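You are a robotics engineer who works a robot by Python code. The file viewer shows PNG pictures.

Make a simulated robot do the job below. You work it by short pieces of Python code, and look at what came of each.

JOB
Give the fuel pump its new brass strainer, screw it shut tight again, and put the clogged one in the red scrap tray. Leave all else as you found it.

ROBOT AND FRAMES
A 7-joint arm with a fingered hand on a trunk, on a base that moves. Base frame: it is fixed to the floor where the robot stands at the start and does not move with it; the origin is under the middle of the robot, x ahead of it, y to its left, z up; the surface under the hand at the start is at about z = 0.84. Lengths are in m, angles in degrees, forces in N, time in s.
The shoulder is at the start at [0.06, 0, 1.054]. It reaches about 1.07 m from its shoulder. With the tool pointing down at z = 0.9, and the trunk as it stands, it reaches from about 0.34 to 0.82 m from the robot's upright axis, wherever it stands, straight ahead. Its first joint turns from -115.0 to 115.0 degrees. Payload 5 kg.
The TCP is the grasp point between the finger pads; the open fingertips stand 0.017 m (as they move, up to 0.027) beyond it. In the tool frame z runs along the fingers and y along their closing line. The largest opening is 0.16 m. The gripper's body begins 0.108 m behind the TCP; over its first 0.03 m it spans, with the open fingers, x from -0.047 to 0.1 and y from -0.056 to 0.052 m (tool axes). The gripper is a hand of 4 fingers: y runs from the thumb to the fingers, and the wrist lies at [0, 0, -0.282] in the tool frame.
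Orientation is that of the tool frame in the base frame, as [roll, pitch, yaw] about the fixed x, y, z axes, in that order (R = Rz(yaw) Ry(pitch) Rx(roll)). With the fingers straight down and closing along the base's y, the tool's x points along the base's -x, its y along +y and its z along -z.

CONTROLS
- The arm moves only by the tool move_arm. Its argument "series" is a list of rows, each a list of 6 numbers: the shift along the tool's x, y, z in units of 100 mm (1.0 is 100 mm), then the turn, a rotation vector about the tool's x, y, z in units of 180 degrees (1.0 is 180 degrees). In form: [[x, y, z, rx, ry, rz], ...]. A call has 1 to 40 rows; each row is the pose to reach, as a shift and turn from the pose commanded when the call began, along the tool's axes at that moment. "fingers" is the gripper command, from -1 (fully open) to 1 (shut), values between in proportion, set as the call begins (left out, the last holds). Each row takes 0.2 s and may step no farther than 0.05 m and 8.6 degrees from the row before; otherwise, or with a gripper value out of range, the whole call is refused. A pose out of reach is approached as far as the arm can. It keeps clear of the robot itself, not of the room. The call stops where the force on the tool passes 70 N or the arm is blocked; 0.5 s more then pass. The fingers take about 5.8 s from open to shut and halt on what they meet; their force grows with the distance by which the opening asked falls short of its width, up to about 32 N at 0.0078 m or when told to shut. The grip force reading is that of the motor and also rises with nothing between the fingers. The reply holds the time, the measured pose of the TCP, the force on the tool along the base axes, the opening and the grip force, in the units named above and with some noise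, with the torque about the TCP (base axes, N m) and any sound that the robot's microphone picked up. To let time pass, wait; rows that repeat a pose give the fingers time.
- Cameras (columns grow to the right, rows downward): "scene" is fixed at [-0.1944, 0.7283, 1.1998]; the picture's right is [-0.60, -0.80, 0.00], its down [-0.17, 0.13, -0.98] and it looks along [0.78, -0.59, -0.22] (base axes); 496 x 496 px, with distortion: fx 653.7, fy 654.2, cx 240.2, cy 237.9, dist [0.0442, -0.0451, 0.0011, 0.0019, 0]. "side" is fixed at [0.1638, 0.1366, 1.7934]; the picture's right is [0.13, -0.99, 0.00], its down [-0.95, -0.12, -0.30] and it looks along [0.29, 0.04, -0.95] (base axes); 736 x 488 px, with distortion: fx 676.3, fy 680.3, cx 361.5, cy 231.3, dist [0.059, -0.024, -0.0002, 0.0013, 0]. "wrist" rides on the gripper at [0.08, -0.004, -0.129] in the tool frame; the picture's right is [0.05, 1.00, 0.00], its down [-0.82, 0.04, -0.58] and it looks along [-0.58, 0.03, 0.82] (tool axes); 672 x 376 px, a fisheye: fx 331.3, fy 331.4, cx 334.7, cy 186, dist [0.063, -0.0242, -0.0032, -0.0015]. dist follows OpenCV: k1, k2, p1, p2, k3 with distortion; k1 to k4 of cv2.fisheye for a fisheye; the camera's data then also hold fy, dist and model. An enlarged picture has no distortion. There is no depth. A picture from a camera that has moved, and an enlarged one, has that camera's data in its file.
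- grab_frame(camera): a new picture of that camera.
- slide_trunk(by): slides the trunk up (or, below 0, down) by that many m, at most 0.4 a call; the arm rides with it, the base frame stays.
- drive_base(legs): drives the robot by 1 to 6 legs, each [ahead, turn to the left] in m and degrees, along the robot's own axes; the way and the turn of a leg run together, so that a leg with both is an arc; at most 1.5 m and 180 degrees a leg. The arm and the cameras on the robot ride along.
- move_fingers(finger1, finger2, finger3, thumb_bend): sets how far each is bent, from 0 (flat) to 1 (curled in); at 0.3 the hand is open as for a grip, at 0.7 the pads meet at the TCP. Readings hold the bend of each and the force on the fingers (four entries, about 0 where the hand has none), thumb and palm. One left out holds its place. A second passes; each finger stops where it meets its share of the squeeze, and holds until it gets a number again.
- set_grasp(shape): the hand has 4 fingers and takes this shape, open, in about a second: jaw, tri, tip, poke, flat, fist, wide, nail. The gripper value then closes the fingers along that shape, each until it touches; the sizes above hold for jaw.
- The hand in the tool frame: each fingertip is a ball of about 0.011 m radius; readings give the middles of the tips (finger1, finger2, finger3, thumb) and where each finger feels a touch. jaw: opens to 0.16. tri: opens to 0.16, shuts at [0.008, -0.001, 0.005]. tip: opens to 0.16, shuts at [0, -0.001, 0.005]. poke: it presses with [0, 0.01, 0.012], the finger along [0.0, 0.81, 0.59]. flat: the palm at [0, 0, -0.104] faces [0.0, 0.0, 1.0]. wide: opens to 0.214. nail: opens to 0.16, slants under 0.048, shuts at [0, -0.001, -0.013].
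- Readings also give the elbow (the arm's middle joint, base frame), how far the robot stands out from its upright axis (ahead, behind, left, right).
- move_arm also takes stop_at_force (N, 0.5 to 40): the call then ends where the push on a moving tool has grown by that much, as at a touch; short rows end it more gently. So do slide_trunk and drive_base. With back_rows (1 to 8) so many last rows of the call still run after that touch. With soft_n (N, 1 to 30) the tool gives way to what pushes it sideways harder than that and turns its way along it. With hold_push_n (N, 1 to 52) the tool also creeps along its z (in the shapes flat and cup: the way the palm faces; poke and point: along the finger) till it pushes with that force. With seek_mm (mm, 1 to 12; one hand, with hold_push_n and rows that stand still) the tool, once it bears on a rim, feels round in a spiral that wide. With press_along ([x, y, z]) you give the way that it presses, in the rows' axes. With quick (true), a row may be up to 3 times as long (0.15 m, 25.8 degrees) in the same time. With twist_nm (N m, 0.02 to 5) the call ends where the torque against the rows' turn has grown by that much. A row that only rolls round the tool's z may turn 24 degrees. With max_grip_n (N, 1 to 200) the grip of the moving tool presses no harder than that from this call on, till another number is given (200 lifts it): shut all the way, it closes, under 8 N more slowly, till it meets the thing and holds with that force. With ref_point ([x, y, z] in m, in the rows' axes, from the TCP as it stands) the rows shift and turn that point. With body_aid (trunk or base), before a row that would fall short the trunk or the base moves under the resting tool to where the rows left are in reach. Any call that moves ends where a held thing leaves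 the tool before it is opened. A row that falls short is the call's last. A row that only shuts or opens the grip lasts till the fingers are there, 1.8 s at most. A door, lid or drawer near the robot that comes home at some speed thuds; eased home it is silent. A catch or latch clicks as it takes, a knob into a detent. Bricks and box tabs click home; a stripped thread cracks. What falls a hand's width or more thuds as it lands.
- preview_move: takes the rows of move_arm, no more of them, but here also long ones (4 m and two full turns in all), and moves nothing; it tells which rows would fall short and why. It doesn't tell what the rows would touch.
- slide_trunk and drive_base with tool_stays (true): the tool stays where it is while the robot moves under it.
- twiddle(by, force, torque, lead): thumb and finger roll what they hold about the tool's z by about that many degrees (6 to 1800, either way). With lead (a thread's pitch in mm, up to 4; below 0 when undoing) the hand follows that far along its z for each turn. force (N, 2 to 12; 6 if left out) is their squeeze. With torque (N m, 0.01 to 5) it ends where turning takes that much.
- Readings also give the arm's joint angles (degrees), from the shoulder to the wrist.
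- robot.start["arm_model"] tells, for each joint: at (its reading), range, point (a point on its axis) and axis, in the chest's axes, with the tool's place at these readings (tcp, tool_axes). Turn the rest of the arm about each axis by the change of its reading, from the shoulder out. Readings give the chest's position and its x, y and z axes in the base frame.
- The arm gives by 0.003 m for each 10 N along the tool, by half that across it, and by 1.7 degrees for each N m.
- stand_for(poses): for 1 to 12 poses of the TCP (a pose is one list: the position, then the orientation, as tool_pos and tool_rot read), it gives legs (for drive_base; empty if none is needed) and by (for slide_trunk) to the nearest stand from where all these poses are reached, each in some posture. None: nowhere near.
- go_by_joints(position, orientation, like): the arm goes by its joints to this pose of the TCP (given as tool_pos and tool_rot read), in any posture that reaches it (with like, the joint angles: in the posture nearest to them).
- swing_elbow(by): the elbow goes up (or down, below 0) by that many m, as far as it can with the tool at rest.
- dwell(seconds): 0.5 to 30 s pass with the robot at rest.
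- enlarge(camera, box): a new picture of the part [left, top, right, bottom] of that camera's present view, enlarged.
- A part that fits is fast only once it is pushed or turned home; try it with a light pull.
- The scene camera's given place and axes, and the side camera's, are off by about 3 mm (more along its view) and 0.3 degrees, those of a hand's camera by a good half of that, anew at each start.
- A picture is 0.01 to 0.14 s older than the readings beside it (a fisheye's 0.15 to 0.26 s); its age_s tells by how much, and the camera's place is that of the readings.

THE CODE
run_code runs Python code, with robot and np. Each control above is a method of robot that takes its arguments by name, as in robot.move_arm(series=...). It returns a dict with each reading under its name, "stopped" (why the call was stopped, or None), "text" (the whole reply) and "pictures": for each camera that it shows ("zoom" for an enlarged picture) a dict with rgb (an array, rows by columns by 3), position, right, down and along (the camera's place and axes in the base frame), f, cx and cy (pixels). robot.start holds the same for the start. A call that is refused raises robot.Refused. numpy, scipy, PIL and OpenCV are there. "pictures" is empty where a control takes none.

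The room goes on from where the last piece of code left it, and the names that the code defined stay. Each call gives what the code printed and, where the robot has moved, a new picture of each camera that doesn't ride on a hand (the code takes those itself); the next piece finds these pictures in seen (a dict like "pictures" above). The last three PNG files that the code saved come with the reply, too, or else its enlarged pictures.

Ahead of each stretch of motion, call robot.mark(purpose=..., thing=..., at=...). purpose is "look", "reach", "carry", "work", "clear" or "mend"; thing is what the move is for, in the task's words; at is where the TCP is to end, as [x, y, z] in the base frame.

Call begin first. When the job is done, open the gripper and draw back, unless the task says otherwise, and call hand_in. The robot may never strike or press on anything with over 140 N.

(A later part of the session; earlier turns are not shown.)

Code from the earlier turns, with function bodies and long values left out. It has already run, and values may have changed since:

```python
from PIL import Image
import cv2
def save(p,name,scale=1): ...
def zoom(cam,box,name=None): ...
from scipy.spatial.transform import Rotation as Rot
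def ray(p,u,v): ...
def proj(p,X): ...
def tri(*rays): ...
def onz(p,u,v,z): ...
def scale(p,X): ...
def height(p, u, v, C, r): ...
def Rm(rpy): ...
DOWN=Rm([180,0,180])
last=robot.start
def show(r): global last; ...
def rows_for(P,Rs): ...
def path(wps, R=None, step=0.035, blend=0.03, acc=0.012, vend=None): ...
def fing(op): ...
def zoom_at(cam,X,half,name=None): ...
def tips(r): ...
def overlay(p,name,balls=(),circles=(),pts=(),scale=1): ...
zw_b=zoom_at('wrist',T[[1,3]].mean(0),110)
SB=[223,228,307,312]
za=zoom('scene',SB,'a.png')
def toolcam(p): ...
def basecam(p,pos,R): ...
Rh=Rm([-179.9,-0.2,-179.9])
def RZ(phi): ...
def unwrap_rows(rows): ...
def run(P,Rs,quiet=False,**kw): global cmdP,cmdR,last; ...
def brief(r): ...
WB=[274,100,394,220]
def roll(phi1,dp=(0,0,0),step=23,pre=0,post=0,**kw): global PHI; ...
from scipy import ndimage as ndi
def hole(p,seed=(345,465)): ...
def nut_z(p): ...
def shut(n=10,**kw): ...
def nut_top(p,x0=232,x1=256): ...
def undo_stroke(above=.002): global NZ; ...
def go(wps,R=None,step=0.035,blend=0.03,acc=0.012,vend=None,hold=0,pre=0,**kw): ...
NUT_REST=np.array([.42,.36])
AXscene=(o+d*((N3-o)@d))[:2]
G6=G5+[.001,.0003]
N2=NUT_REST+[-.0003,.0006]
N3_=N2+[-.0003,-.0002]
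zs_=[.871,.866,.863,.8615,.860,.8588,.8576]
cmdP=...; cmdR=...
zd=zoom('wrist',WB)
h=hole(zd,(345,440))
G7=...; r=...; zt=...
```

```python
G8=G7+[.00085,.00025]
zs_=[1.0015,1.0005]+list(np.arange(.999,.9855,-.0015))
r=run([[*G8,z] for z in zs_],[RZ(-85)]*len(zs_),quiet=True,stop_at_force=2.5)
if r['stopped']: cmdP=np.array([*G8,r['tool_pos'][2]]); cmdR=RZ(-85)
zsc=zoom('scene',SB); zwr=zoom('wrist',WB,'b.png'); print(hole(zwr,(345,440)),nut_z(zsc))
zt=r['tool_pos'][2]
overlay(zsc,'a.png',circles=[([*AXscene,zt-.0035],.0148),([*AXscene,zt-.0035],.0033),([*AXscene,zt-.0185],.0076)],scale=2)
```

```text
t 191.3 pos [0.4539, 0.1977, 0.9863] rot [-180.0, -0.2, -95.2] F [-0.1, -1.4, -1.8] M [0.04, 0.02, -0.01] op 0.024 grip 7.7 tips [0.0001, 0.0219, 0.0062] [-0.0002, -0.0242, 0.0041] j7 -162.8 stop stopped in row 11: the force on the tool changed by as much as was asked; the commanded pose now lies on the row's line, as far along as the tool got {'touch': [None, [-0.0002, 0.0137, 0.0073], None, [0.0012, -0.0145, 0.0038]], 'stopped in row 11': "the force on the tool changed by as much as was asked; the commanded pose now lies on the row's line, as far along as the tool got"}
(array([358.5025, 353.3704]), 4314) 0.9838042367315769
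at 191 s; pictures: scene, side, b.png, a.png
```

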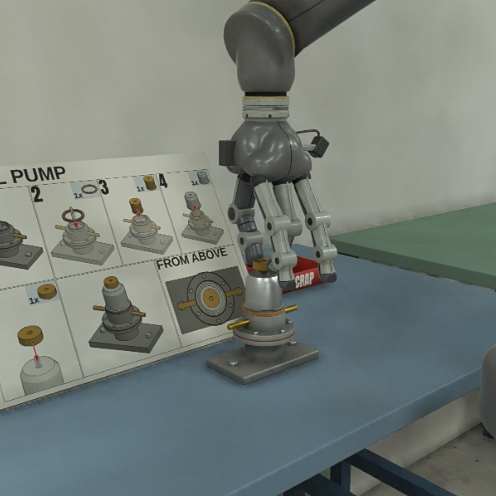

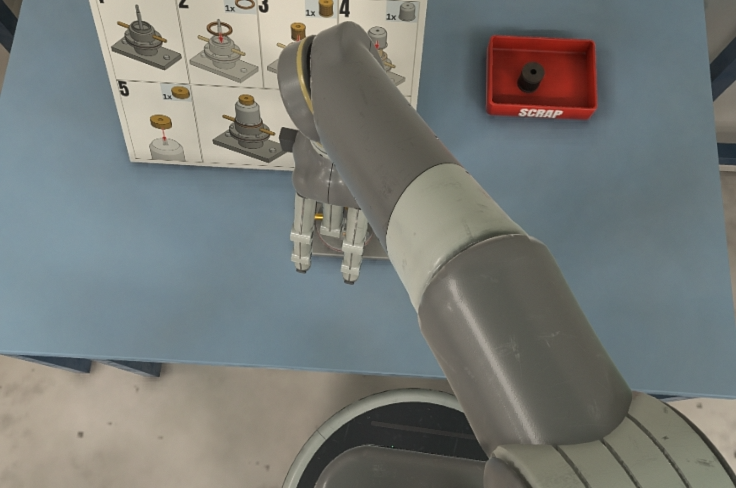

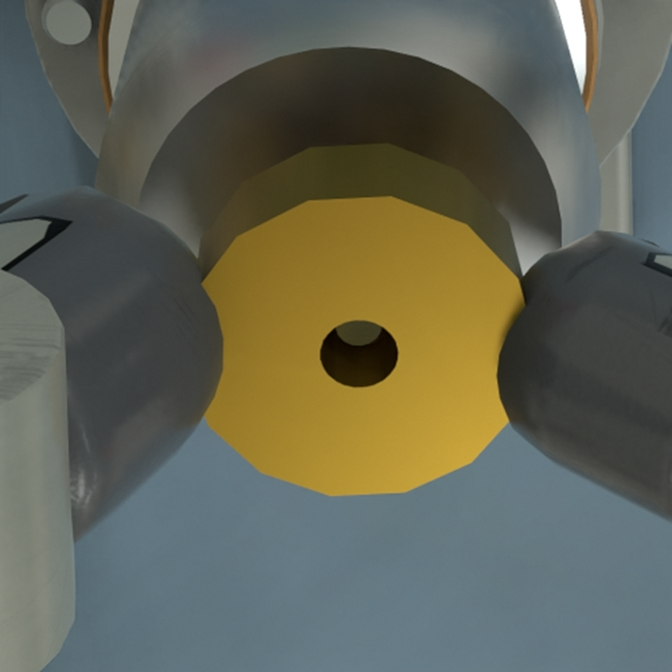

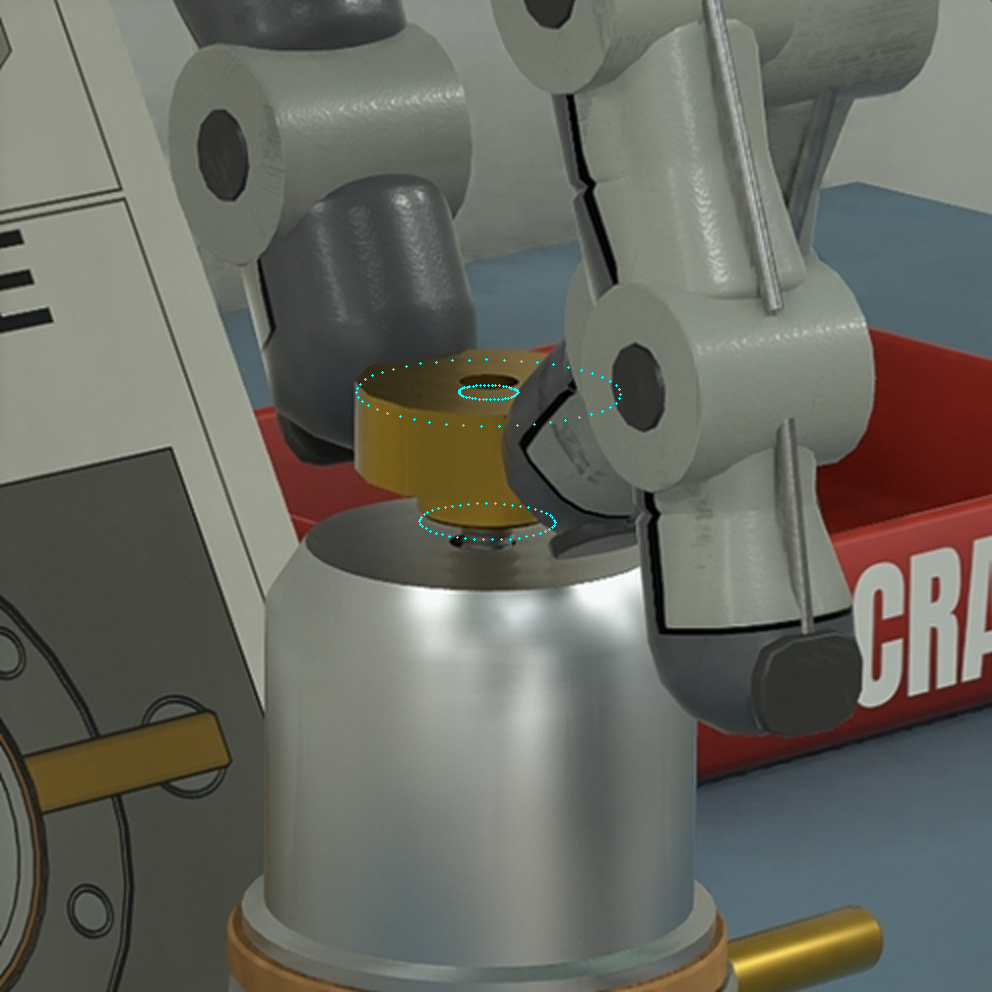

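```python
def nut_z(p): return .98+(nut_top(za,246,262)-nut_top(p,246,262))*0.000224/0.97
print(nut_z(zsc))
robot.mark(purpose='work',thing="fuel pump's thumb nut",at=[*G7,.9855])
r=roll(232,dp=[-.0005,-.0001,-.001],twist_nm=0.2)
zsc=zoom('scene',SB,'a.png'); zwr=zoom('wrist',WB,'b.png'); print(hole(zwr,(345,440)),nut_z(zsc))
print(last['text'])
```

```text
0.9837936288029256
t 194.8 pos [0.4546, 0.1968, 0.9865] rot [180.0, 0.1, -52.0] F [-0.1, 0.0, -0.9] M [0.02, 0.0, 0.02] op 0.0244 grip 8.1 tips [0.0004, 0.0226, 0.0062] [-0.0002, -0.0242, 0.0041] j7 150.4 stop None {'touch': [None, [-0.0011, 0.0151, 0.0056], None, [0.0014, -0.0136, 0.0034]]}
(array([360.8186, 356.9601]), 4283) 0.9830617800056748
t: 194.8
tool_pos: [0.4546, 0.1968, 0.9865]
tool_rot: [180.0, 0.1, -52.0]
contact_force: [-0.1, 0.0, -0.9]
wrist_torque: [0.02, 0.0, 0.02]
opening: 0.0244
finger_force: 8.1
shape: tip
bend: [0.27, 0.64, 0.28, 0.64]
finger forces: [0.0, 7.5, 0.0, 0.0, 7.1, 0.0]
fingertips: [[0.0292, 0.0949, 0.0041], [0.0004, 0.0226, 0.0062], [-0.0301, 0.0941, 0.0049], [-0.0002, -0.0242, 0.0041]]
touch: [-, [-0.0011, 0.0151, 0.0056], -, [0.0014, -0.0136, 0.0034]]
joint angles: [-17.2, 6.6, 9.8, 114.0, -20.4, 69.9, 150.4]
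elbow: [0.1369, 0.0306, 1.4335]
joints allow a turn about the tool's z of: [20.0, -330.0]
trunk travel left (down, up): [-0.663, 0.327]
robot x, y, heading: [-0.003, -0.0037, 0.1]
stands out: [0.533, 0.302, 0.345, 0.345]
chest position: [-0.0001, 0.0014, 1.0546]
chest axes: [[1.0, 0.0, 0.0], [0.0, 1.0, -0.0001], [0.0, 0.0001, 1.0]]
at 195 s; pictures: scene, side, a.png, b.png
```

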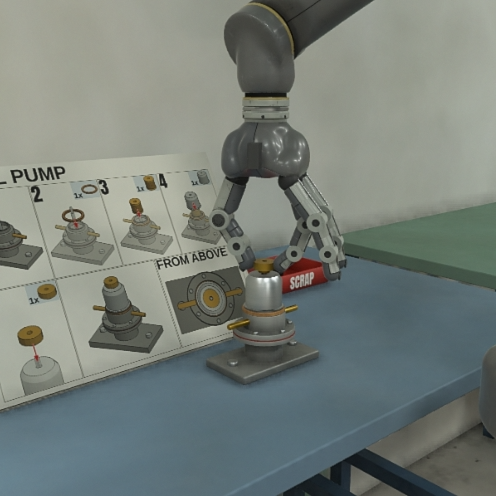

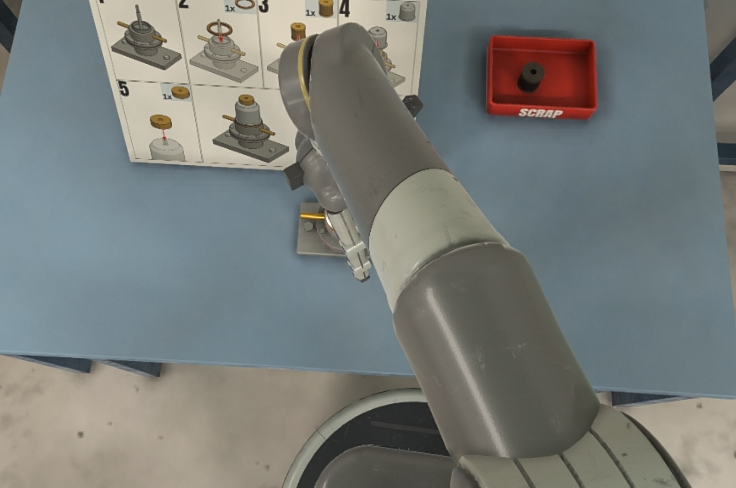

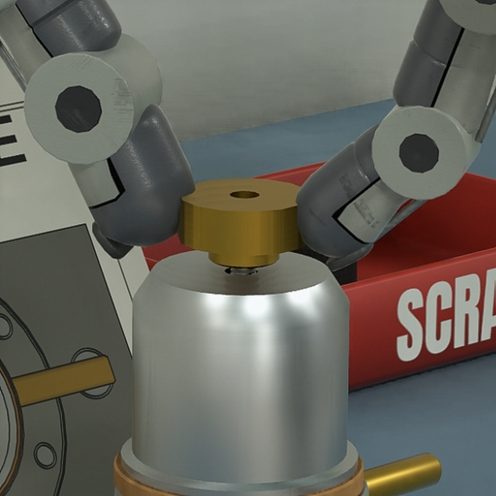

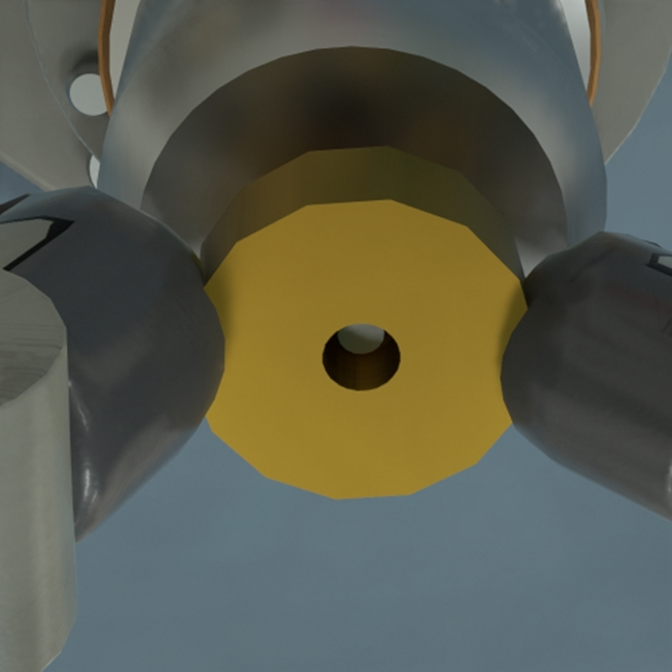

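```python
cmdP=cmdP+[0,0,.0007]
C=cmdP[:2]+[-.0002,-.0002]; print(C)
NZ=nut_z(zsc)
def do_stroke(z0,z1,grip=5):
    global NZ
    robot.mark(purpose='work',thing="fuel pump's thumb nut",at=[*C,z1])
    r=roll(-85,dp=np.array([*C,z0])-cmdP,pre=2,fingers=fing(.037))
    if r['stopped']: return 'stop'
    za_=nut_z(zoom('scene',SB,'a.png')); h0=hole(zoom('wrist',WB),(345,440))
    print('  before: nut z',round(za_,5),'hole',h0)
    if h0 is None or np.linalg.norm(h0[0]-[350,358])>30: return 'off'
    shut(grip)
    r=roll(232,dp=[0,0,z1-z0],twist_nm=0.15)
    zb_=nut_z(zoom('scene',SB,'b.png')); h1=hole(zoom('wrist',WB,'c.png'),(345,440))
    print('  after: nut z',round(zb_,5),'sank mm',round((NZ-zb_)*1e3,2),'hole',h1)
    d=NZ-zb_; NZ=zb_
    if r['stopped']: return 'stop'
    if d<.0006: return 'short'
for z0,z1_ in [(.9852,.9845),(.9846,.9842)]:
    s=do_stroke(z0,z1_)
    if s: print(s);break
```

```text
[0.4545 0.1968]
t 199.6 pos [0.4549, 0.1968, 0.9857] rot [180.0, 0.0, -94.8] F [-0.3, 0.2, 0.1] M [0.02, 0.01, 0.0] op 0.0359 grip 0.1 tips [0.0004, 0.0286, 0.0059] [-0.0003, -0.0308, 0.0048] j7 -163.8 stop None {}
  before: nut z 0.98309 hole (array([350.5141, 357.2818]), 4336)
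t 200.9 pos [0.4551, 0.1969, 0.9855] rot [-179.9, -0.1, -95.1] F [-0.2, 0.0, -1.0] M [-0.03, -0.01, 0.02] op 0.0243 grip 4.8 tips [0.0004, 0.0218, 0.0061] [-0.0003, -0.0244, 0.0043] j7 -163.4 stop None {'mean force': [0.33, 0.05, 0.4], 'touch': [None, [0.0001, 0.0139, 0.0061], None, [-0.0001, -0.0142, 0.0044]]}
t 204.6 pos [0.4551, 0.1969, 0.9852] rot [180.0, -0.2, -51.9] F [-1.0, -0.4, -0.5] M [0.02, 0.04, 0.05] op 0.0229 grip 4.8 tips [-0.0001, 0.0233, 0.0057] [-0.0003, -0.0244, 0.0043] j7 150.3 stop None {'touch': [None, [-0.0014, 0.0143, 0.0057], None, [0.0011, -0.0128, 0.0038]]}
  after: nut z 0.9822 sank mm 0.86 hole (array([360.9096, 354.1901]), 4335)
t 209.3 pos [0.4557, 0.1987, 0.985] rot [-179.9, 0.2, -94.6] F [0.2, -0.2, 0.0] M [0.01, 0.04, 0.02] op 0.0347 grip 0.1 tips [-0.0007, 0.028, 0.0076] [0.0, -0.0312, 0.0054] j7 -163.6 stop None {}
  before: nut z 0.98219 hole (array([353.7064, 354.2807]), 4325)
t 210.6 pos [0.4545, 0.1969, 0.9834] rot [179.9, 0.1, -95.0] F [0.6, -0.3, 0.0] M [0.0, 0.01, 0.03] op 0.0242 grip 4.9 tips [0.0004, 0.0222, 0.0061] [-0.0003, -0.0253, 0.0041] j7 -163.1 stop None {'mean force': [0.03, 0.28, 0.09], 'touch': [None, [0.0005, 0.0141, 0.006], None, [-0.0009, -0.0137, 0.0041]]}
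t 214.9 pos [0.4551, 0.1963, 0.9851] rot [179.8, 0.0, -51.8] F [0.3, 0.9, -2.1] M [-0.02, 0.0, 0.02] op 0.0227 grip 5.1 tips [0.0, 0.0222, 0.0067] [-0.0003, -0.0253, 0.0041] j7 150.2 stop None {'touch': [None, [-0.0013, 0.0132, 0.0079], None, [0.0021, -0.0139, 0.0039]]}
  after: nut z 0.98139 sank mm 0.82 hole (array([353.2635, 354.0991]), 4330)
at 215 s; pictures: scene, side, a.png, b.png, c.png
```

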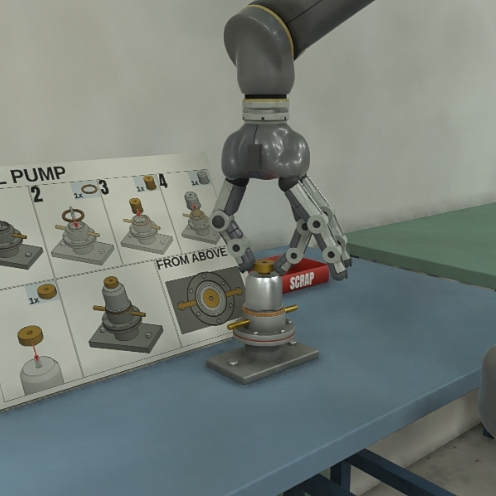

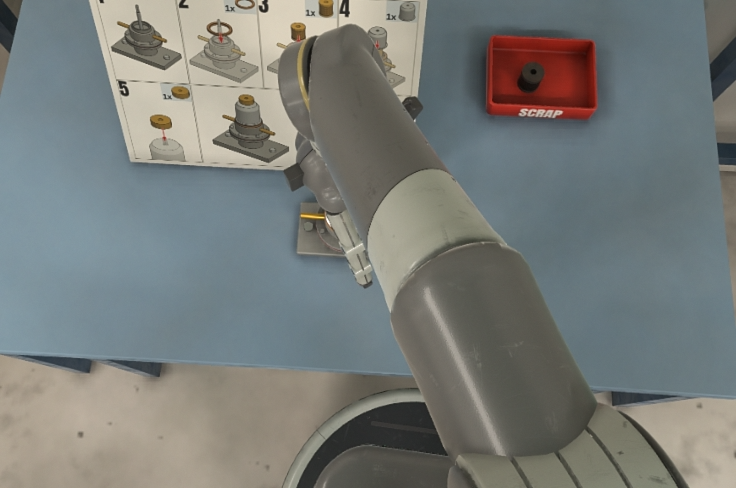

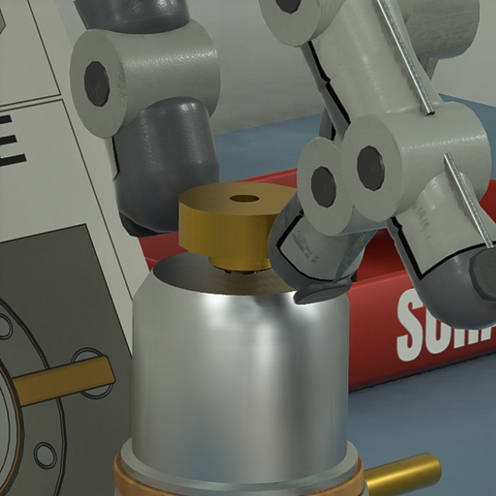

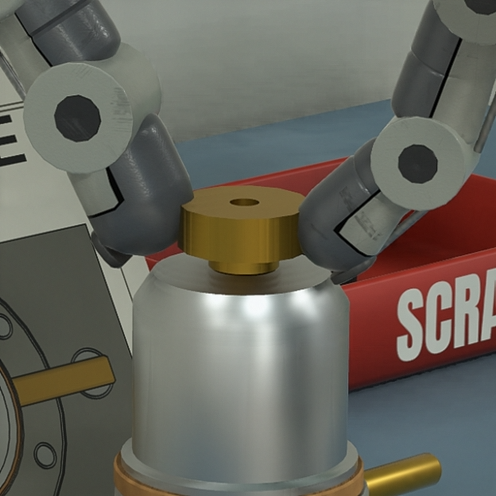

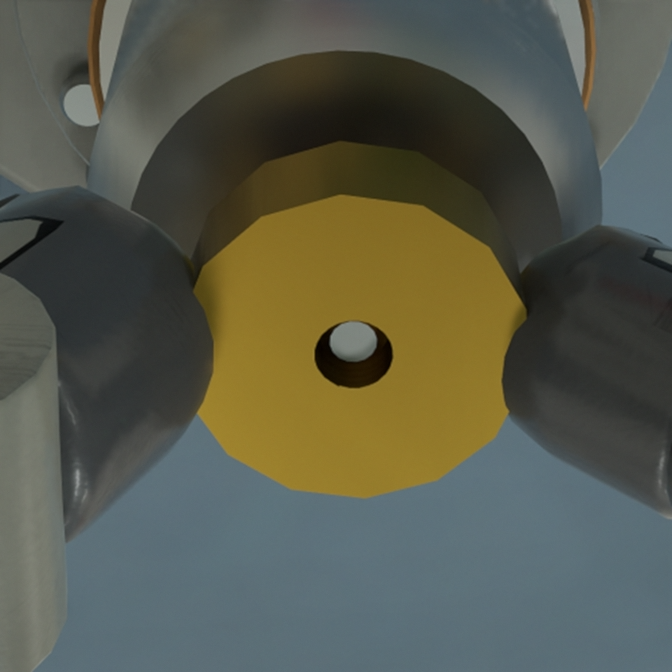

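```python
print(do_stroke(.9848,.9845))
```

```text
t 220.3 pos [0.4544, 0.1968, 0.9864] rot [180.0, -0.1, -94.9] F [0.8, 0.1, 0.2] M [0.0, -0.01, 0.01] op 0.0351 grip 0.2 tips [0.0003, 0.0305, 0.0073] [0.0002, -0.0309, 0.0045] j7 -163.4 stop None {}
  before: nut z 0.98137 hole (array([350.8351, 342.1099]), 4269)
t 221.6 pos [0.4545, 0.1968, 0.9861] rot [180.0, -0.1, -94.9] F [0.3, -0.7, 0.3] M [0.02, -0.01, 0.04] op 0.0222 grip 5.0 tips [0.0007, 0.0216, 0.0067] [0.0005, -0.0247, 0.0039] j7 -163.3 stop None {'mean force': [0.22, -0.26, 0.16], 'touch': [None, [-0.0004, 0.0141, 0.0062], None, [0.0003, -0.0143, 0.0045]]}
t 225.2 pos [0.455, 0.1963, 0.9853] rot [179.9, -0.1, -52.2] F [-0.1, -0.7, -0.5] M [-0.03, 0.01, -0.01] op 0.0215 grip 5.2 tips [0.0007, 0.0216, 0.0067] [-0.0003, -0.0236, 0.0044] j7 150.7 stop None {'touch': [None, [0.0, 0.0138, 0.007], None, [0.0012, -0.0134, 0.0036]]}
  after: nut z 0.98051 sank mm 0.87 hole (array([356.5266, 349.6795]), 4284)
None
at 225 s; pictures: scene, side, a.png, b.png, c.png
```

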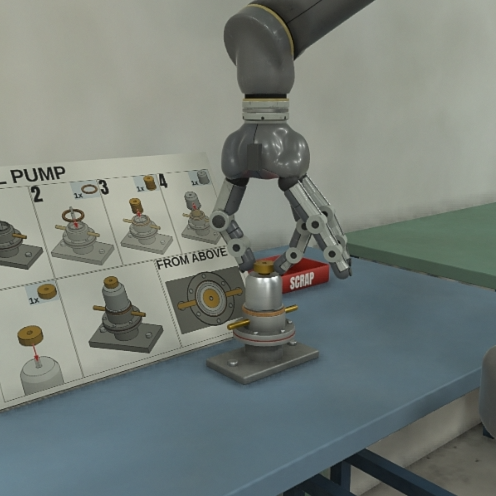

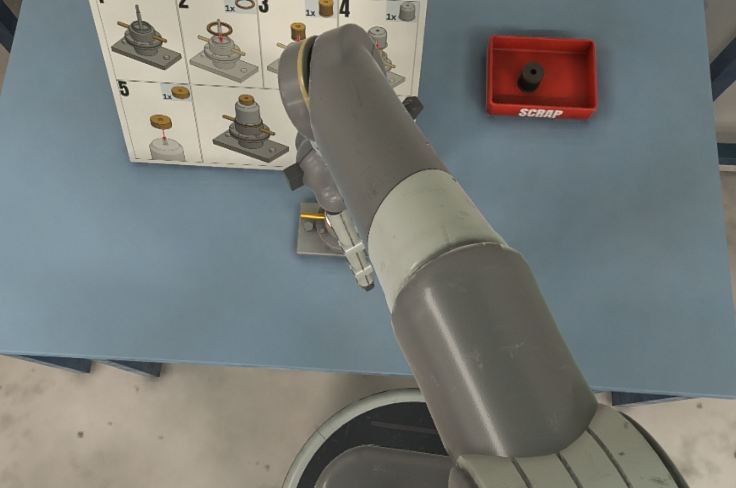

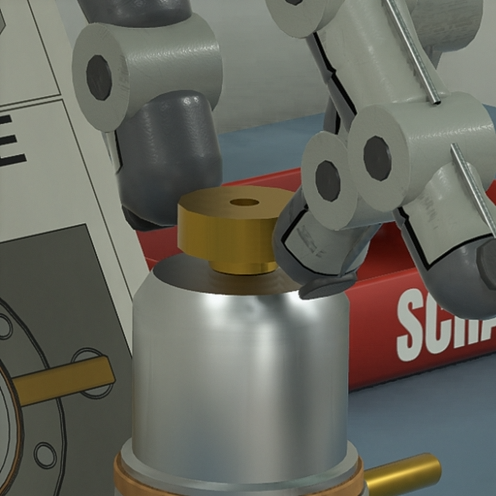

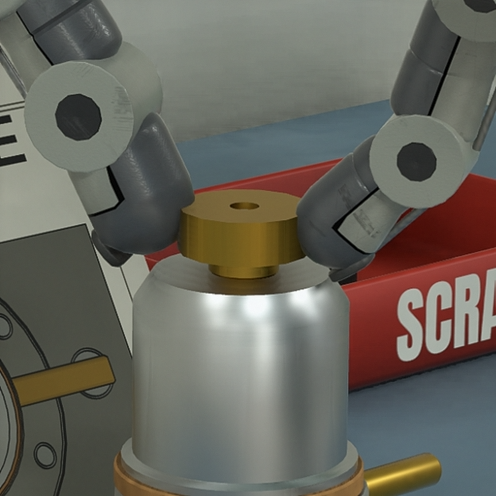

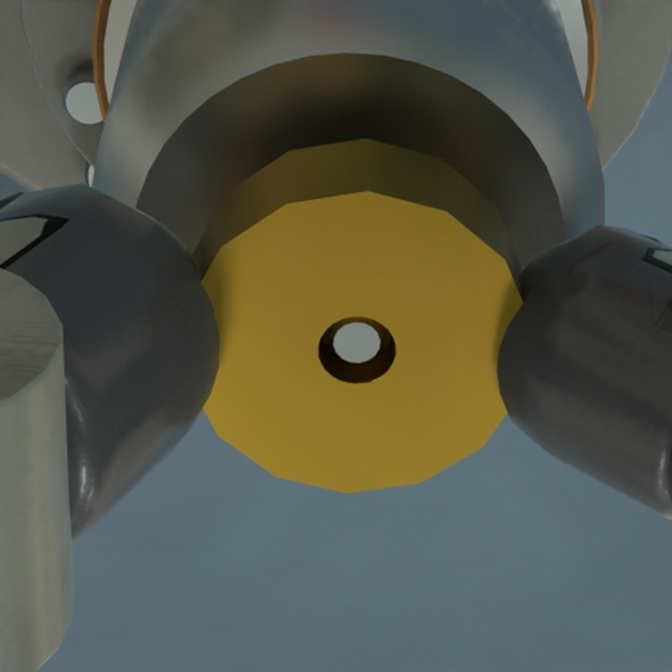

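```python
PIV=np.array([*C,.9770])
def tp(phi,tilt=-6,piv=None):
    R=RZ(phi)*Rot.from_euler('x',tilt,degrees=True)
    return (PIV if piv is None else piv)-R.apply([0,0,.005]),R
robot.mark(purpose='work',thing="fuel pump's thumb nut",at=[*C,.982])
ph=[232,232,221]+list(np.linspace(221,-22,12)[1:])
P=[cmdP.copy() for _ in ph]; Rs=[RZ(p) for p in ph]
p0=cmdP-[0,0,.005]
for p,f in [(-29.5,.35),(-36,.75),(-40,1)]:
    a,b=tp(p,-6*f,p0+(PIV-p0)*f);P.append(a);Rs.append(b)
r=run(P,Rs,quiet=True,fingers=fing(.037)); PHI=-40
h0=hole(zoom('wrist',WB,'a.png'),(345,440)); print(h0)
if not r['stopped'] and np.linalg.norm(h0[0]-[352,360])<30:
    r=shut(15); print(last['finger forces'])
    ph=list(np.arange(-36,110,8.))+list(np.arange(113,190,4.))
    ph=ph[:40]
    PR=[tp(p) for p in ph]
    r=run([a for a,b in PR],[b for a,b in PR],twist_nm=0.15)
    zsc=zoom('scene',SB,'b.png'); print(nut_z(zsc),hole(zoom('wrist',WB,'c.png'),(345,440)))
```

```text
t 230.0 pos [0.4546, 0.1965, 0.9816] rot [174.0, 0.0, -139.8] F [0.3, 0.4, 0.4] M [-0.06, -0.01, -0.03] op 0.039 grip 0.1 tips [0.001, 0.0289, 0.0062] [0.0007, -0.0323, 0.0039] j7 -125.6 stop None {}
(array([360.0695, 366.2069]), 4262)
t 231.5 pos [0.4551, 0.1961, 0.9814] rot [174.1, -0.2, -140.0] F [-0.6, -0.8, -0.1] M [-0.04, -0.05, -0.03] op 0.0248 grip 15.5 tips [-0.0005, 0.0211, 0.0057] [-0.0004, -0.025, 0.0034] j7 -125.3 stop None {'mean force': [-0.02, 0.11, 0.27], 'touch': [None, [-0.0001, 0.0131, 0.0036], None, [-0.0008, -0.0164, 0.0059]]}
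[0.0, 12.7, 0.0, 0.0, 13.1, 0.0]
t: 239.2
tool_pos: [0.4551, 0.1965, 0.9814]
tool_rot: [174.1, 0.1, 34.5]
contact_force: [0.9, 0.1, 1.2]
wrist_torque: [0.14, 0.12, 0.09]
opening: 0.0251
finger_force: 15.2
shape: tip
bend: [0.27, 0.65, 0.27, 0.64]
finger forces: [0.0, 14.1, 0.0, 0.0, 20.1, 0.0]
fingertips: [[0.03, 0.0937, 0.005], [-0.0004, 0.0215, 0.0066], [-0.0301, 0.0937, 0.0047], [-0.0007, -0.0239, 0.0037]]
touch: [-, [0.0002, 0.0138, 0.005], -, [0.0006, -0.0171, 0.0083]]
joint angles: [-10.8, 7.0, 20.6, 115.0, -28.6, 68.9, 73.1]
elbow: [0.1418, 0.0301, 1.4351]
joints allow a turn about the tool's z of: [100.0, -250.0]
trunk travel left (down, up): [-0.664, 0.326]
robot x, y, heading: [-0.003, -0.0037, 0.1]
stands out: [0.549, 0.302, 0.345, 0.345]
chest position: [-0.0006, -0.0006, 1.0543]
chest axes: [[1.0, 0.0, -0.0001], [0.0, 1.0, -0.0001], [0.0001, 0.0001, 1.0]]
stopped in row 29: the torque grew by the amount asked; the commanded pose is now the measured one
Traceback (most recent call last):
  File "code45", line 20, in <module>
    zsc=zoom('scene',SB,'b.png'); print(nut_z(zsc),hole(zoom('wrist',WB,'c.png'),(345,440)))
                                        ~~~~~^^^^^
  File "code42", line 2, in nut_z
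    def nut_z(p): return .98+(nut_top(za,246,262)-nut_top(p,246,262))*0.000224/0.97
                                                  ~~~~~~~^^^^^^^^^^^
  File "code18", line 6, in nut_top
    i=next(k for k in range(1,len(y)-6) if m[k:k+5].all())
StopIteration
at 239 s; pictures: scene, side, a.png, b.png
```

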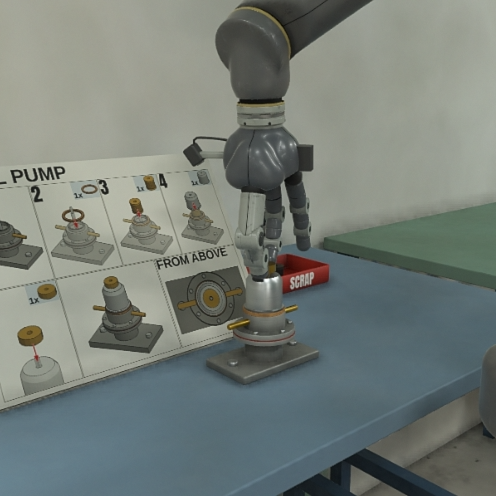

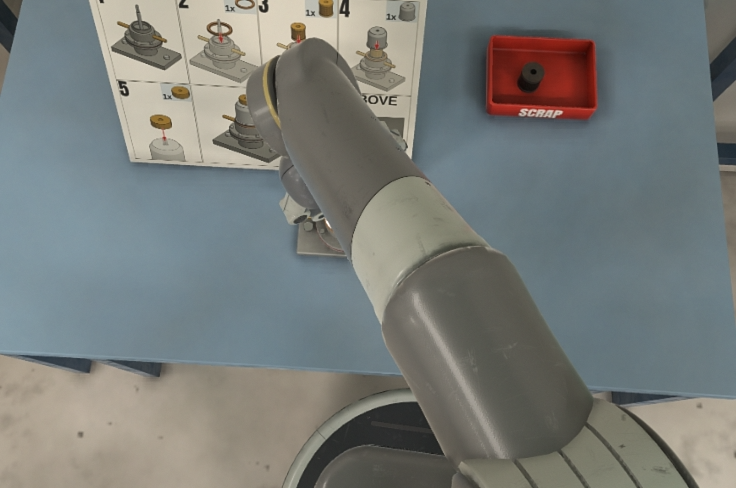

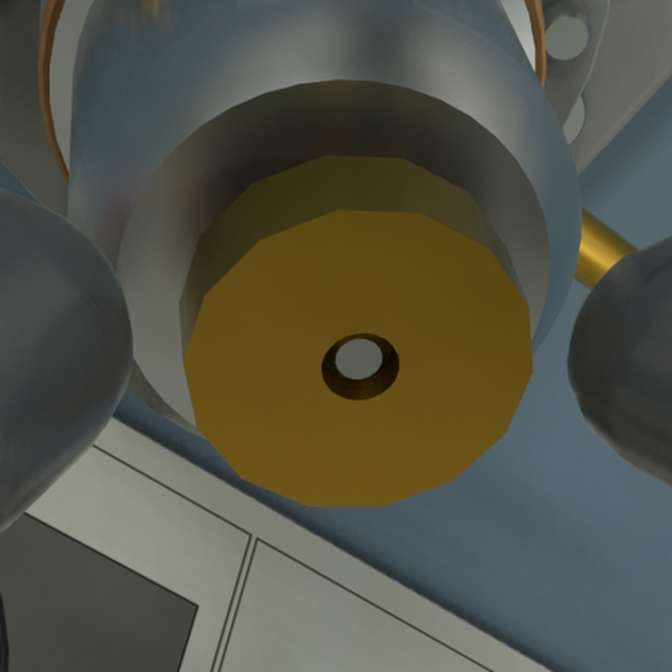

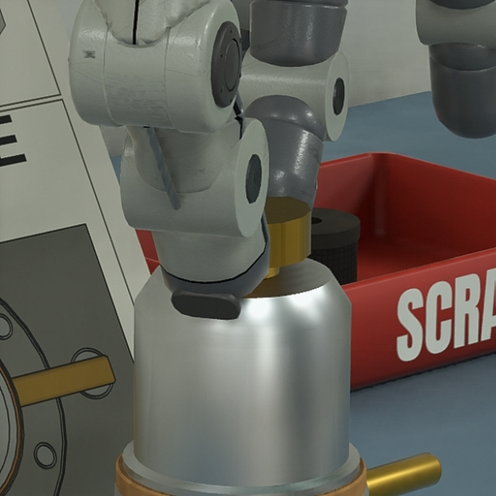

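```python
def nut_angle(p,pos,R,z=.98,sect=((-55,55),(125,235)),seed=(345,440)):
    q=basecam(p,pos,R)
    a=cv2.GaussianBlur(np.asarray(p['rgb']).astype(np.float32),(0,0),.8)
    h=hole(p,seed)[0]; c=onz(q,*h,z)
    xa=np.degrees(np.arctan2(*R.apply([1,0,0])[[1,0]]))
    th=np.concatenate([np.arange(s0,s1,.5) for s0,s1 in sect])+xa
    rr=np.arange(.0125,.0165,.00003); out=[]
    for t in np.radians(th):
        uv=proj(q,c+np.outer(rr,[np.cos(t),np.sin(t),0]))
        v=np.stack([ndi.map_coordinates(a[...,k],[uv[:,1],uv[:,0]],order=1) for k in range(3)],1)
        g=ndi.gaussian_filter1d(np.linalg.norm(np.gradient(v,axis=0),axis=1),2); out.append(rr[np.argmax(g)])
    out=np.array(out);t=np.radians(th)
    A=np.stack([np.ones_like(t),np.cos(t),np.sin(t),np.cos(2*t),np.sin(2*t),np.cos(14*t),np.sin(14*t)],1)
    s=np.linalg.lstsq(A,out,rcond=None)[0]
    return round(np.degrees(np.arctan2(s[6],s[5]))/14%(360/14),2),round(np.hypot(s[5],s[6])*1e3,3)
print('first',nut_angle(zw_b,np.array([0.4536,0.197,1.0119]),Rh,seed=(348,310)))
def na(name=None): return nut_angle(zoom('wrist',WB,name),last['tool_pos'],Rm(last['tool_rot']))
print('now',na('a.png'))
zsc=zoom('scene',SB); 
Image.fromarray(np.hstack([za['rgb'][150:340,140:360],zsc['rgb'][150:340,140:360]]).astype(np.uint8)).resize((1320,570),Image.LANCZOS).save('b.png')
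```

```text
first (np.float64(25.66), np.float64(0.076))
now (np.float64(21.33), np.float64(0.12))
at 239 s; pictures: a.png, b.png
```

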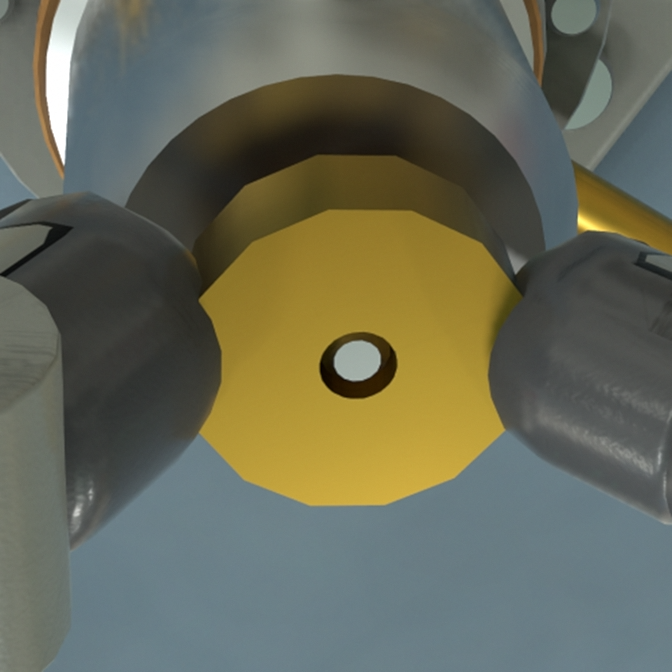

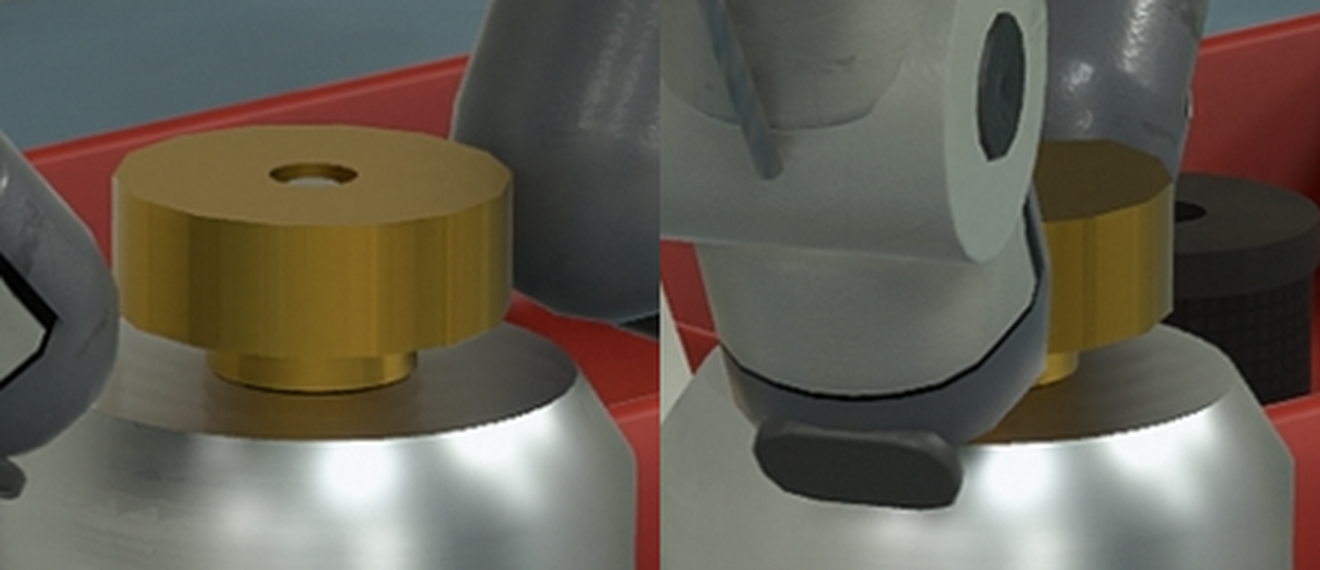

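```python
PHI=145.5
piv=cmdP+cmdR.apply([0,0,.005]); print(piv)
ph=PHI+np.arange(1,25)*2.5
PR=[tp(p,-6+2*min(1,(i+1)/4),piv+[0,0,.0004*min(1,(i+1)/4)]) for i,p in enumerate(ph)]
r=run([a for a,b in PR],[b for a,b in PR],twist_nm=0.25,max_grip_n=20)
print('now',na('a.png'))
zsc=zoom('scene',SB,'b.png')
```

```text
[0.4554 0.1961 0.9764]
t: 244.3
tool_pos: [0.4551, 0.1965, 0.981]
tool_rot: [175.7, 0.1, -5.3]
contact_force: [0.8, -0.5, 0.2]
wrist_torque: [0.01, 0.01, 0.19]
opening: 0.0245
finger_force: 20.3
shape: tip
bend: [0.27, 0.65, 0.27, 0.64]
finger forces: [0.0, 18.7, 0.1, 0.0, 19.8, 0.0]
fingertips: [[0.03, 0.0937, 0.005], [0.0003, 0.0208, 0.0057], [-0.0301, 0.0937, 0.0047], [-0.0007, -0.0239, 0.0037]]
touch: [-, [-0.0009, 0.0139, 0.0055], -, [0.0007, -0.0148, 0.0048]]
joint angles: [-13.0, 8.8, 16.9, 112.7, -26.8, 72.5, 108.3]
elbow: [0.1497, 0.0332, 1.4338]
joints allow a turn about the tool's z of: [60.0, -300.0]
trunk travel left (down, up): [-0.664, 0.326]
robot x, y, heading: [-0.003, -0.0037, 0.1]
stands out: [0.564, 0.302, 0.345, 0.345]
chest position: [-0.0006, -0.0006, 1.0543]
chest axes: [[1.0, 0.0, -0.0001], [0.0, 1.0, -0.0001], [0.0001, 0.0001, 1.0]]
stopped in row 17: the torque grew by the amount asked; the commanded pose is now the measured one
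now (np.float64(10.91), np.float64(0.149))
at 244 s; pictures: scene, side, a.png, b.png
```

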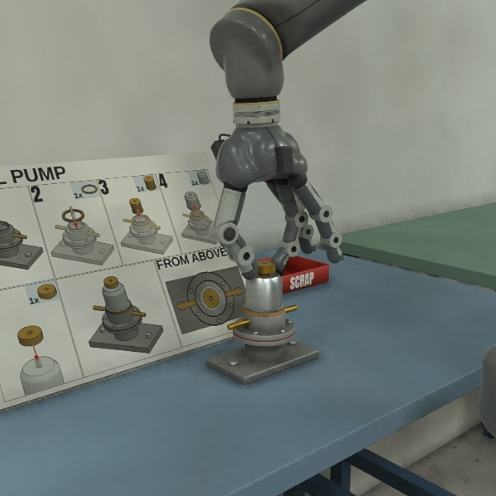

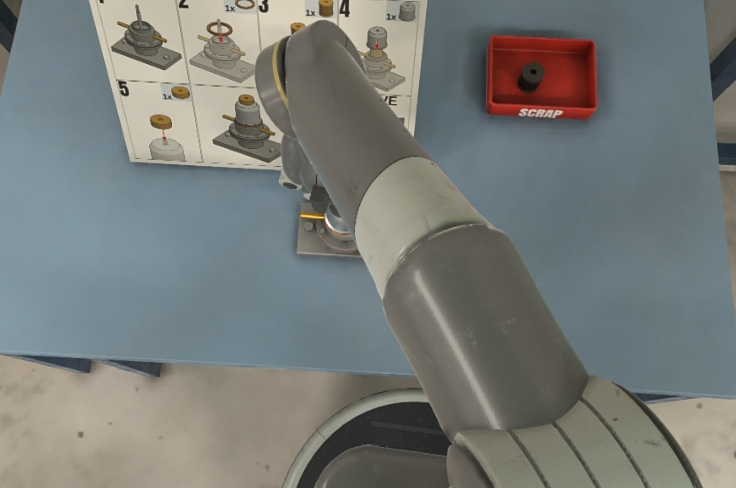

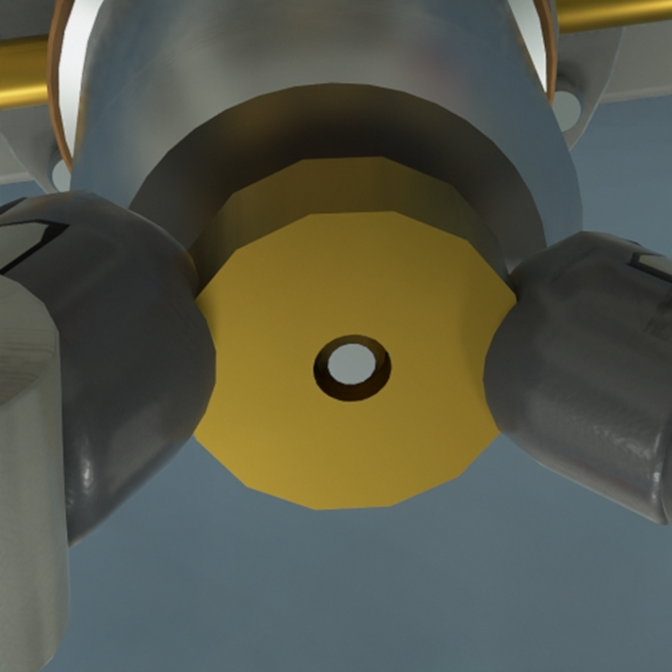

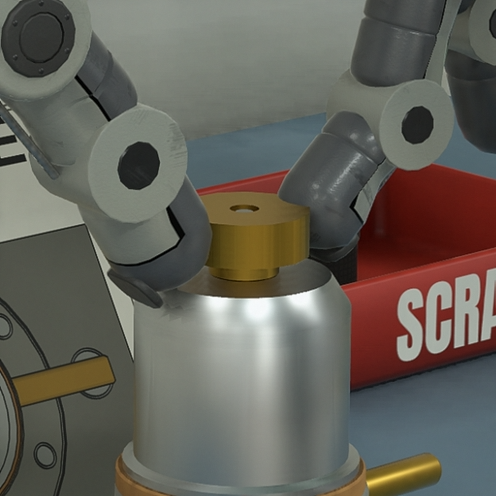

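```python
print(nut_z(zsc))
def depth_of_tip(p,pos,R,seed):
    q=basecam(p,pos,R); h=hole(p,seed)[0]
    a=np.asarray(p['rgb']).astype(float); u0,v0=h.astype(int)
    sub=cv2.GaussianBlur(a[v0-45:v0+45,u0-45:u0+45,2],(0,0),.8)
    m=sub>(np.percentile(sub,97)+np.percentile(sub,30))/2
    v,u=np.nonzero(m); s=np.array([u.mean()+u0-45,v.mean()+v0-45])
    c=onz(q,*h,.98);o,d=ray(q,*s); t=((c-o)[:2]@d[:2])/(d[:2]@d[:2])
    return h,s,(.98-(o+d*t)[2])*1e3
print(depth_of_tip(zw_b,np.array([0.4536,0.197,1.0119]),Rh,(348,310)))
print(depth_of_tip(zoom('wrist',WB),last['tool_pos'],Rm(last['tool_rot']),(345,440)))
def prof(p,x0,x1,y0,y1): return np.asarray(p['rgb']).astype(float)[y0:y1,x0:x1].mean((1,2))
def shift(box):
    a=prof(za,*box);b=prof(zsc,*box);a=np.gradient(a);b=np.gradient(b);x=np.arange(len(a))
    ss=np.arange(-2,2,.02);return ss[np.argmax([np.corrcoef(a[3:-3],ndi.shift(b,-s,order=3)[3:-3])[0,1] for s in ss])]*.231
print('hole',shift((238,250,198,218)),'collar',shift((236,256,274,288)),'dome top',shift((230,260,288,304)),'gasket',shift((340,362,440,490)))
Image.fromarray(np.hstack([za['rgb'][150:496,100:380],zsc['rgb'][150:496,100:380]]).astype(np.uint8)).resize((1400,865),Image.LANCZOS).save('b.png')
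```

```text
0.9799175630871605
(array([347.6286, 269.816 ]), array([347.6972, 268.1356]), np.float64(0.7137512226804699))
(array([352.0213, 367.6145]), array([351.2916, 363.5181]), np.float64(0.6595121429070483))
hole 0.036960000000000444 collar 0.06930000000000047 dome top 0.3095400000000007 gasket -0.08777999999999968
at 244 s; pictures: b.png
```

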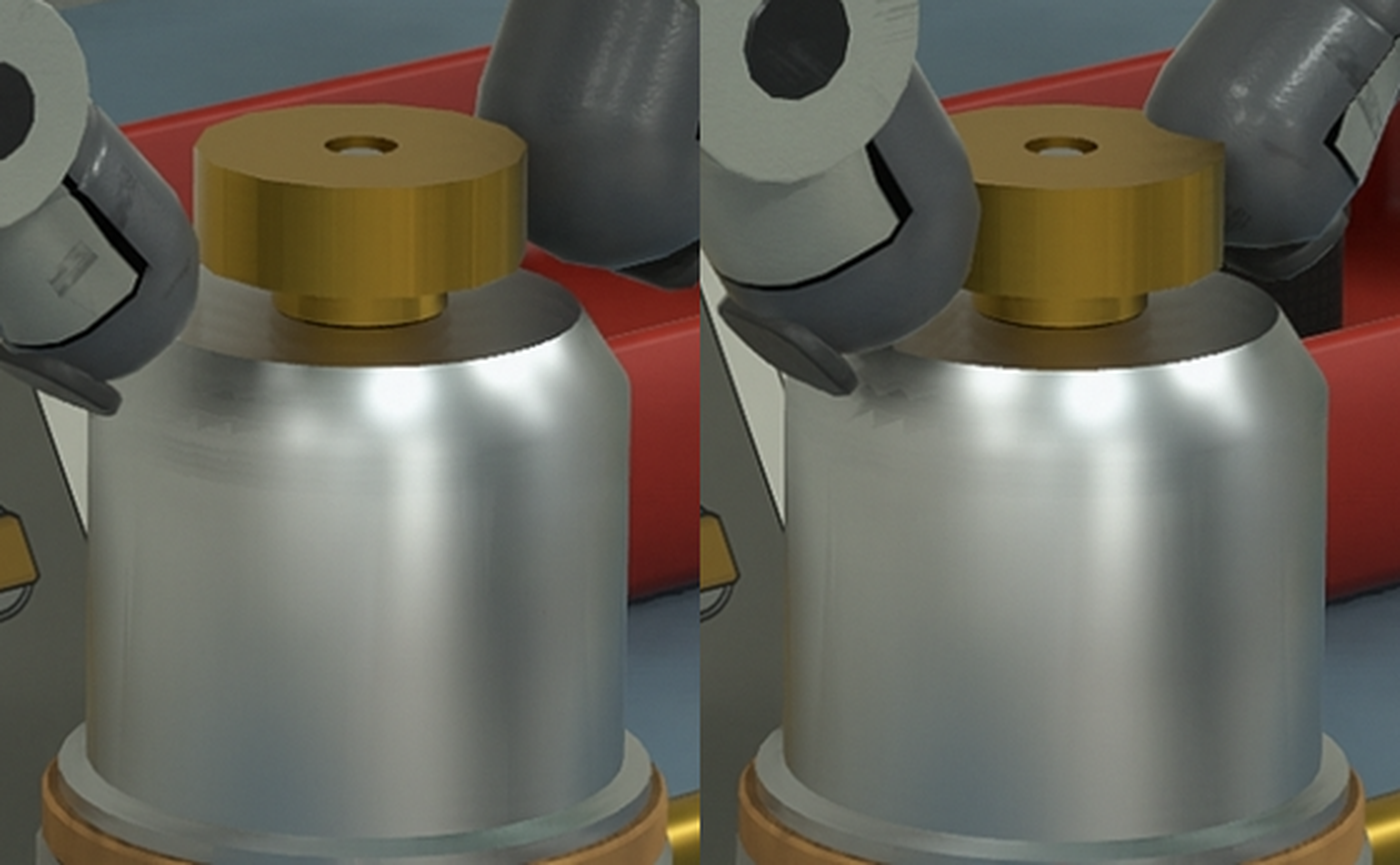

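```python
END=np.array([.43,.15,1.12])
robot.mark(purpose='clear',thing="fuel pump",at=list(END))
run([cmdP],[cmdR],quiet=True,fingers=fing(.042))
r=go([cmdP+[0,0,.07],END],RZ(185),0.02,.04,.008,fingers=-1,max_grip_n=200)
print(last['text'])
zf=zoom('scene',SB); print(nut_z(zf))
zoom('scene',[200,240,340,390],'a.png')
zoom('side',[284,176,408,258],'b.png')
save(robot.grab_frame(camera='wrist')['pictures']['wrist'],'c.png',1.5)
```

```text
t 245.8 pos [0.4551, 0.1966, 0.981] rot [175.8, 0.2, -5.8] F [-0.4, -0.2, 0.1] M [-0.01, 0.01, -0.03] op 0.0426 grip 0.1 tips [0.0009, 0.031, 0.0064] [0.0004, -0.0342, 0.0044] j7 108.8 stop None {'mean force': [-0.07, -0.37, 0.21]}
rows 10 to [0.43 0.15 1.12]
t 248.2 pos [0.4301, 0.15, 1.1209] rot [-179.8, -0.5, -5.2] F [-0.8, 0.2, -0.3] M [-0.01, -0.03, 0.01] op 0.1591 grip 0.0 tips [0.0002, 0.0897, 0.0065] [-0.0003, -0.0928, 0.0044] j7 88.4 stop None {}
t: 248.2
tool_pos: [0.4301, 0.15, 1.1209]
tool_rot: [-179.8, -0.5, -5.2]
contact_force: [-0.8, 0.2, -0.3]
wrist_torque: [-0.01, -0.03, 0.01]
opening: 0.1591
finger_force: 0.0
shape: tip
bend: [0.03, 0.3, 0.05, 0.3]
finger forces: [0.0, 0.1, 0.1, 0.0, 0.1, 0.1]
fingertips: [[0.0301, 0.1221, -0.0126], [0.0002, 0.0897, 0.0065], [-0.0296, 0.1186, -0.01], [-0.0003, -0.0928, 0.0044]]
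joint angles: [-8.5, -5.4, 12.7, 106.9, -26.6, 93.0, 88.4]
elbow: [0.0628, 0.0083, 1.448]
joints allow a turn about the tool's z of: [80.0, -260.0]
trunk travel left (down, up): [-0.664, 0.326]
robot x, y, heading: [-0.003, -0.0037, 0.1]
stands out: [0.536, 0.302, 0.345, 0.345]
chest position: [-0.0009, -0.0008, 1.0543]
chest axes: [[1.0, 0.0, 0.0002], [0.0, 1.0, 0.0001], [-0.0002, -0.0001, 1.0]]
0.9799452282379182
at 248 s; pictures: scene, side, a.png, b.png, c.png
```

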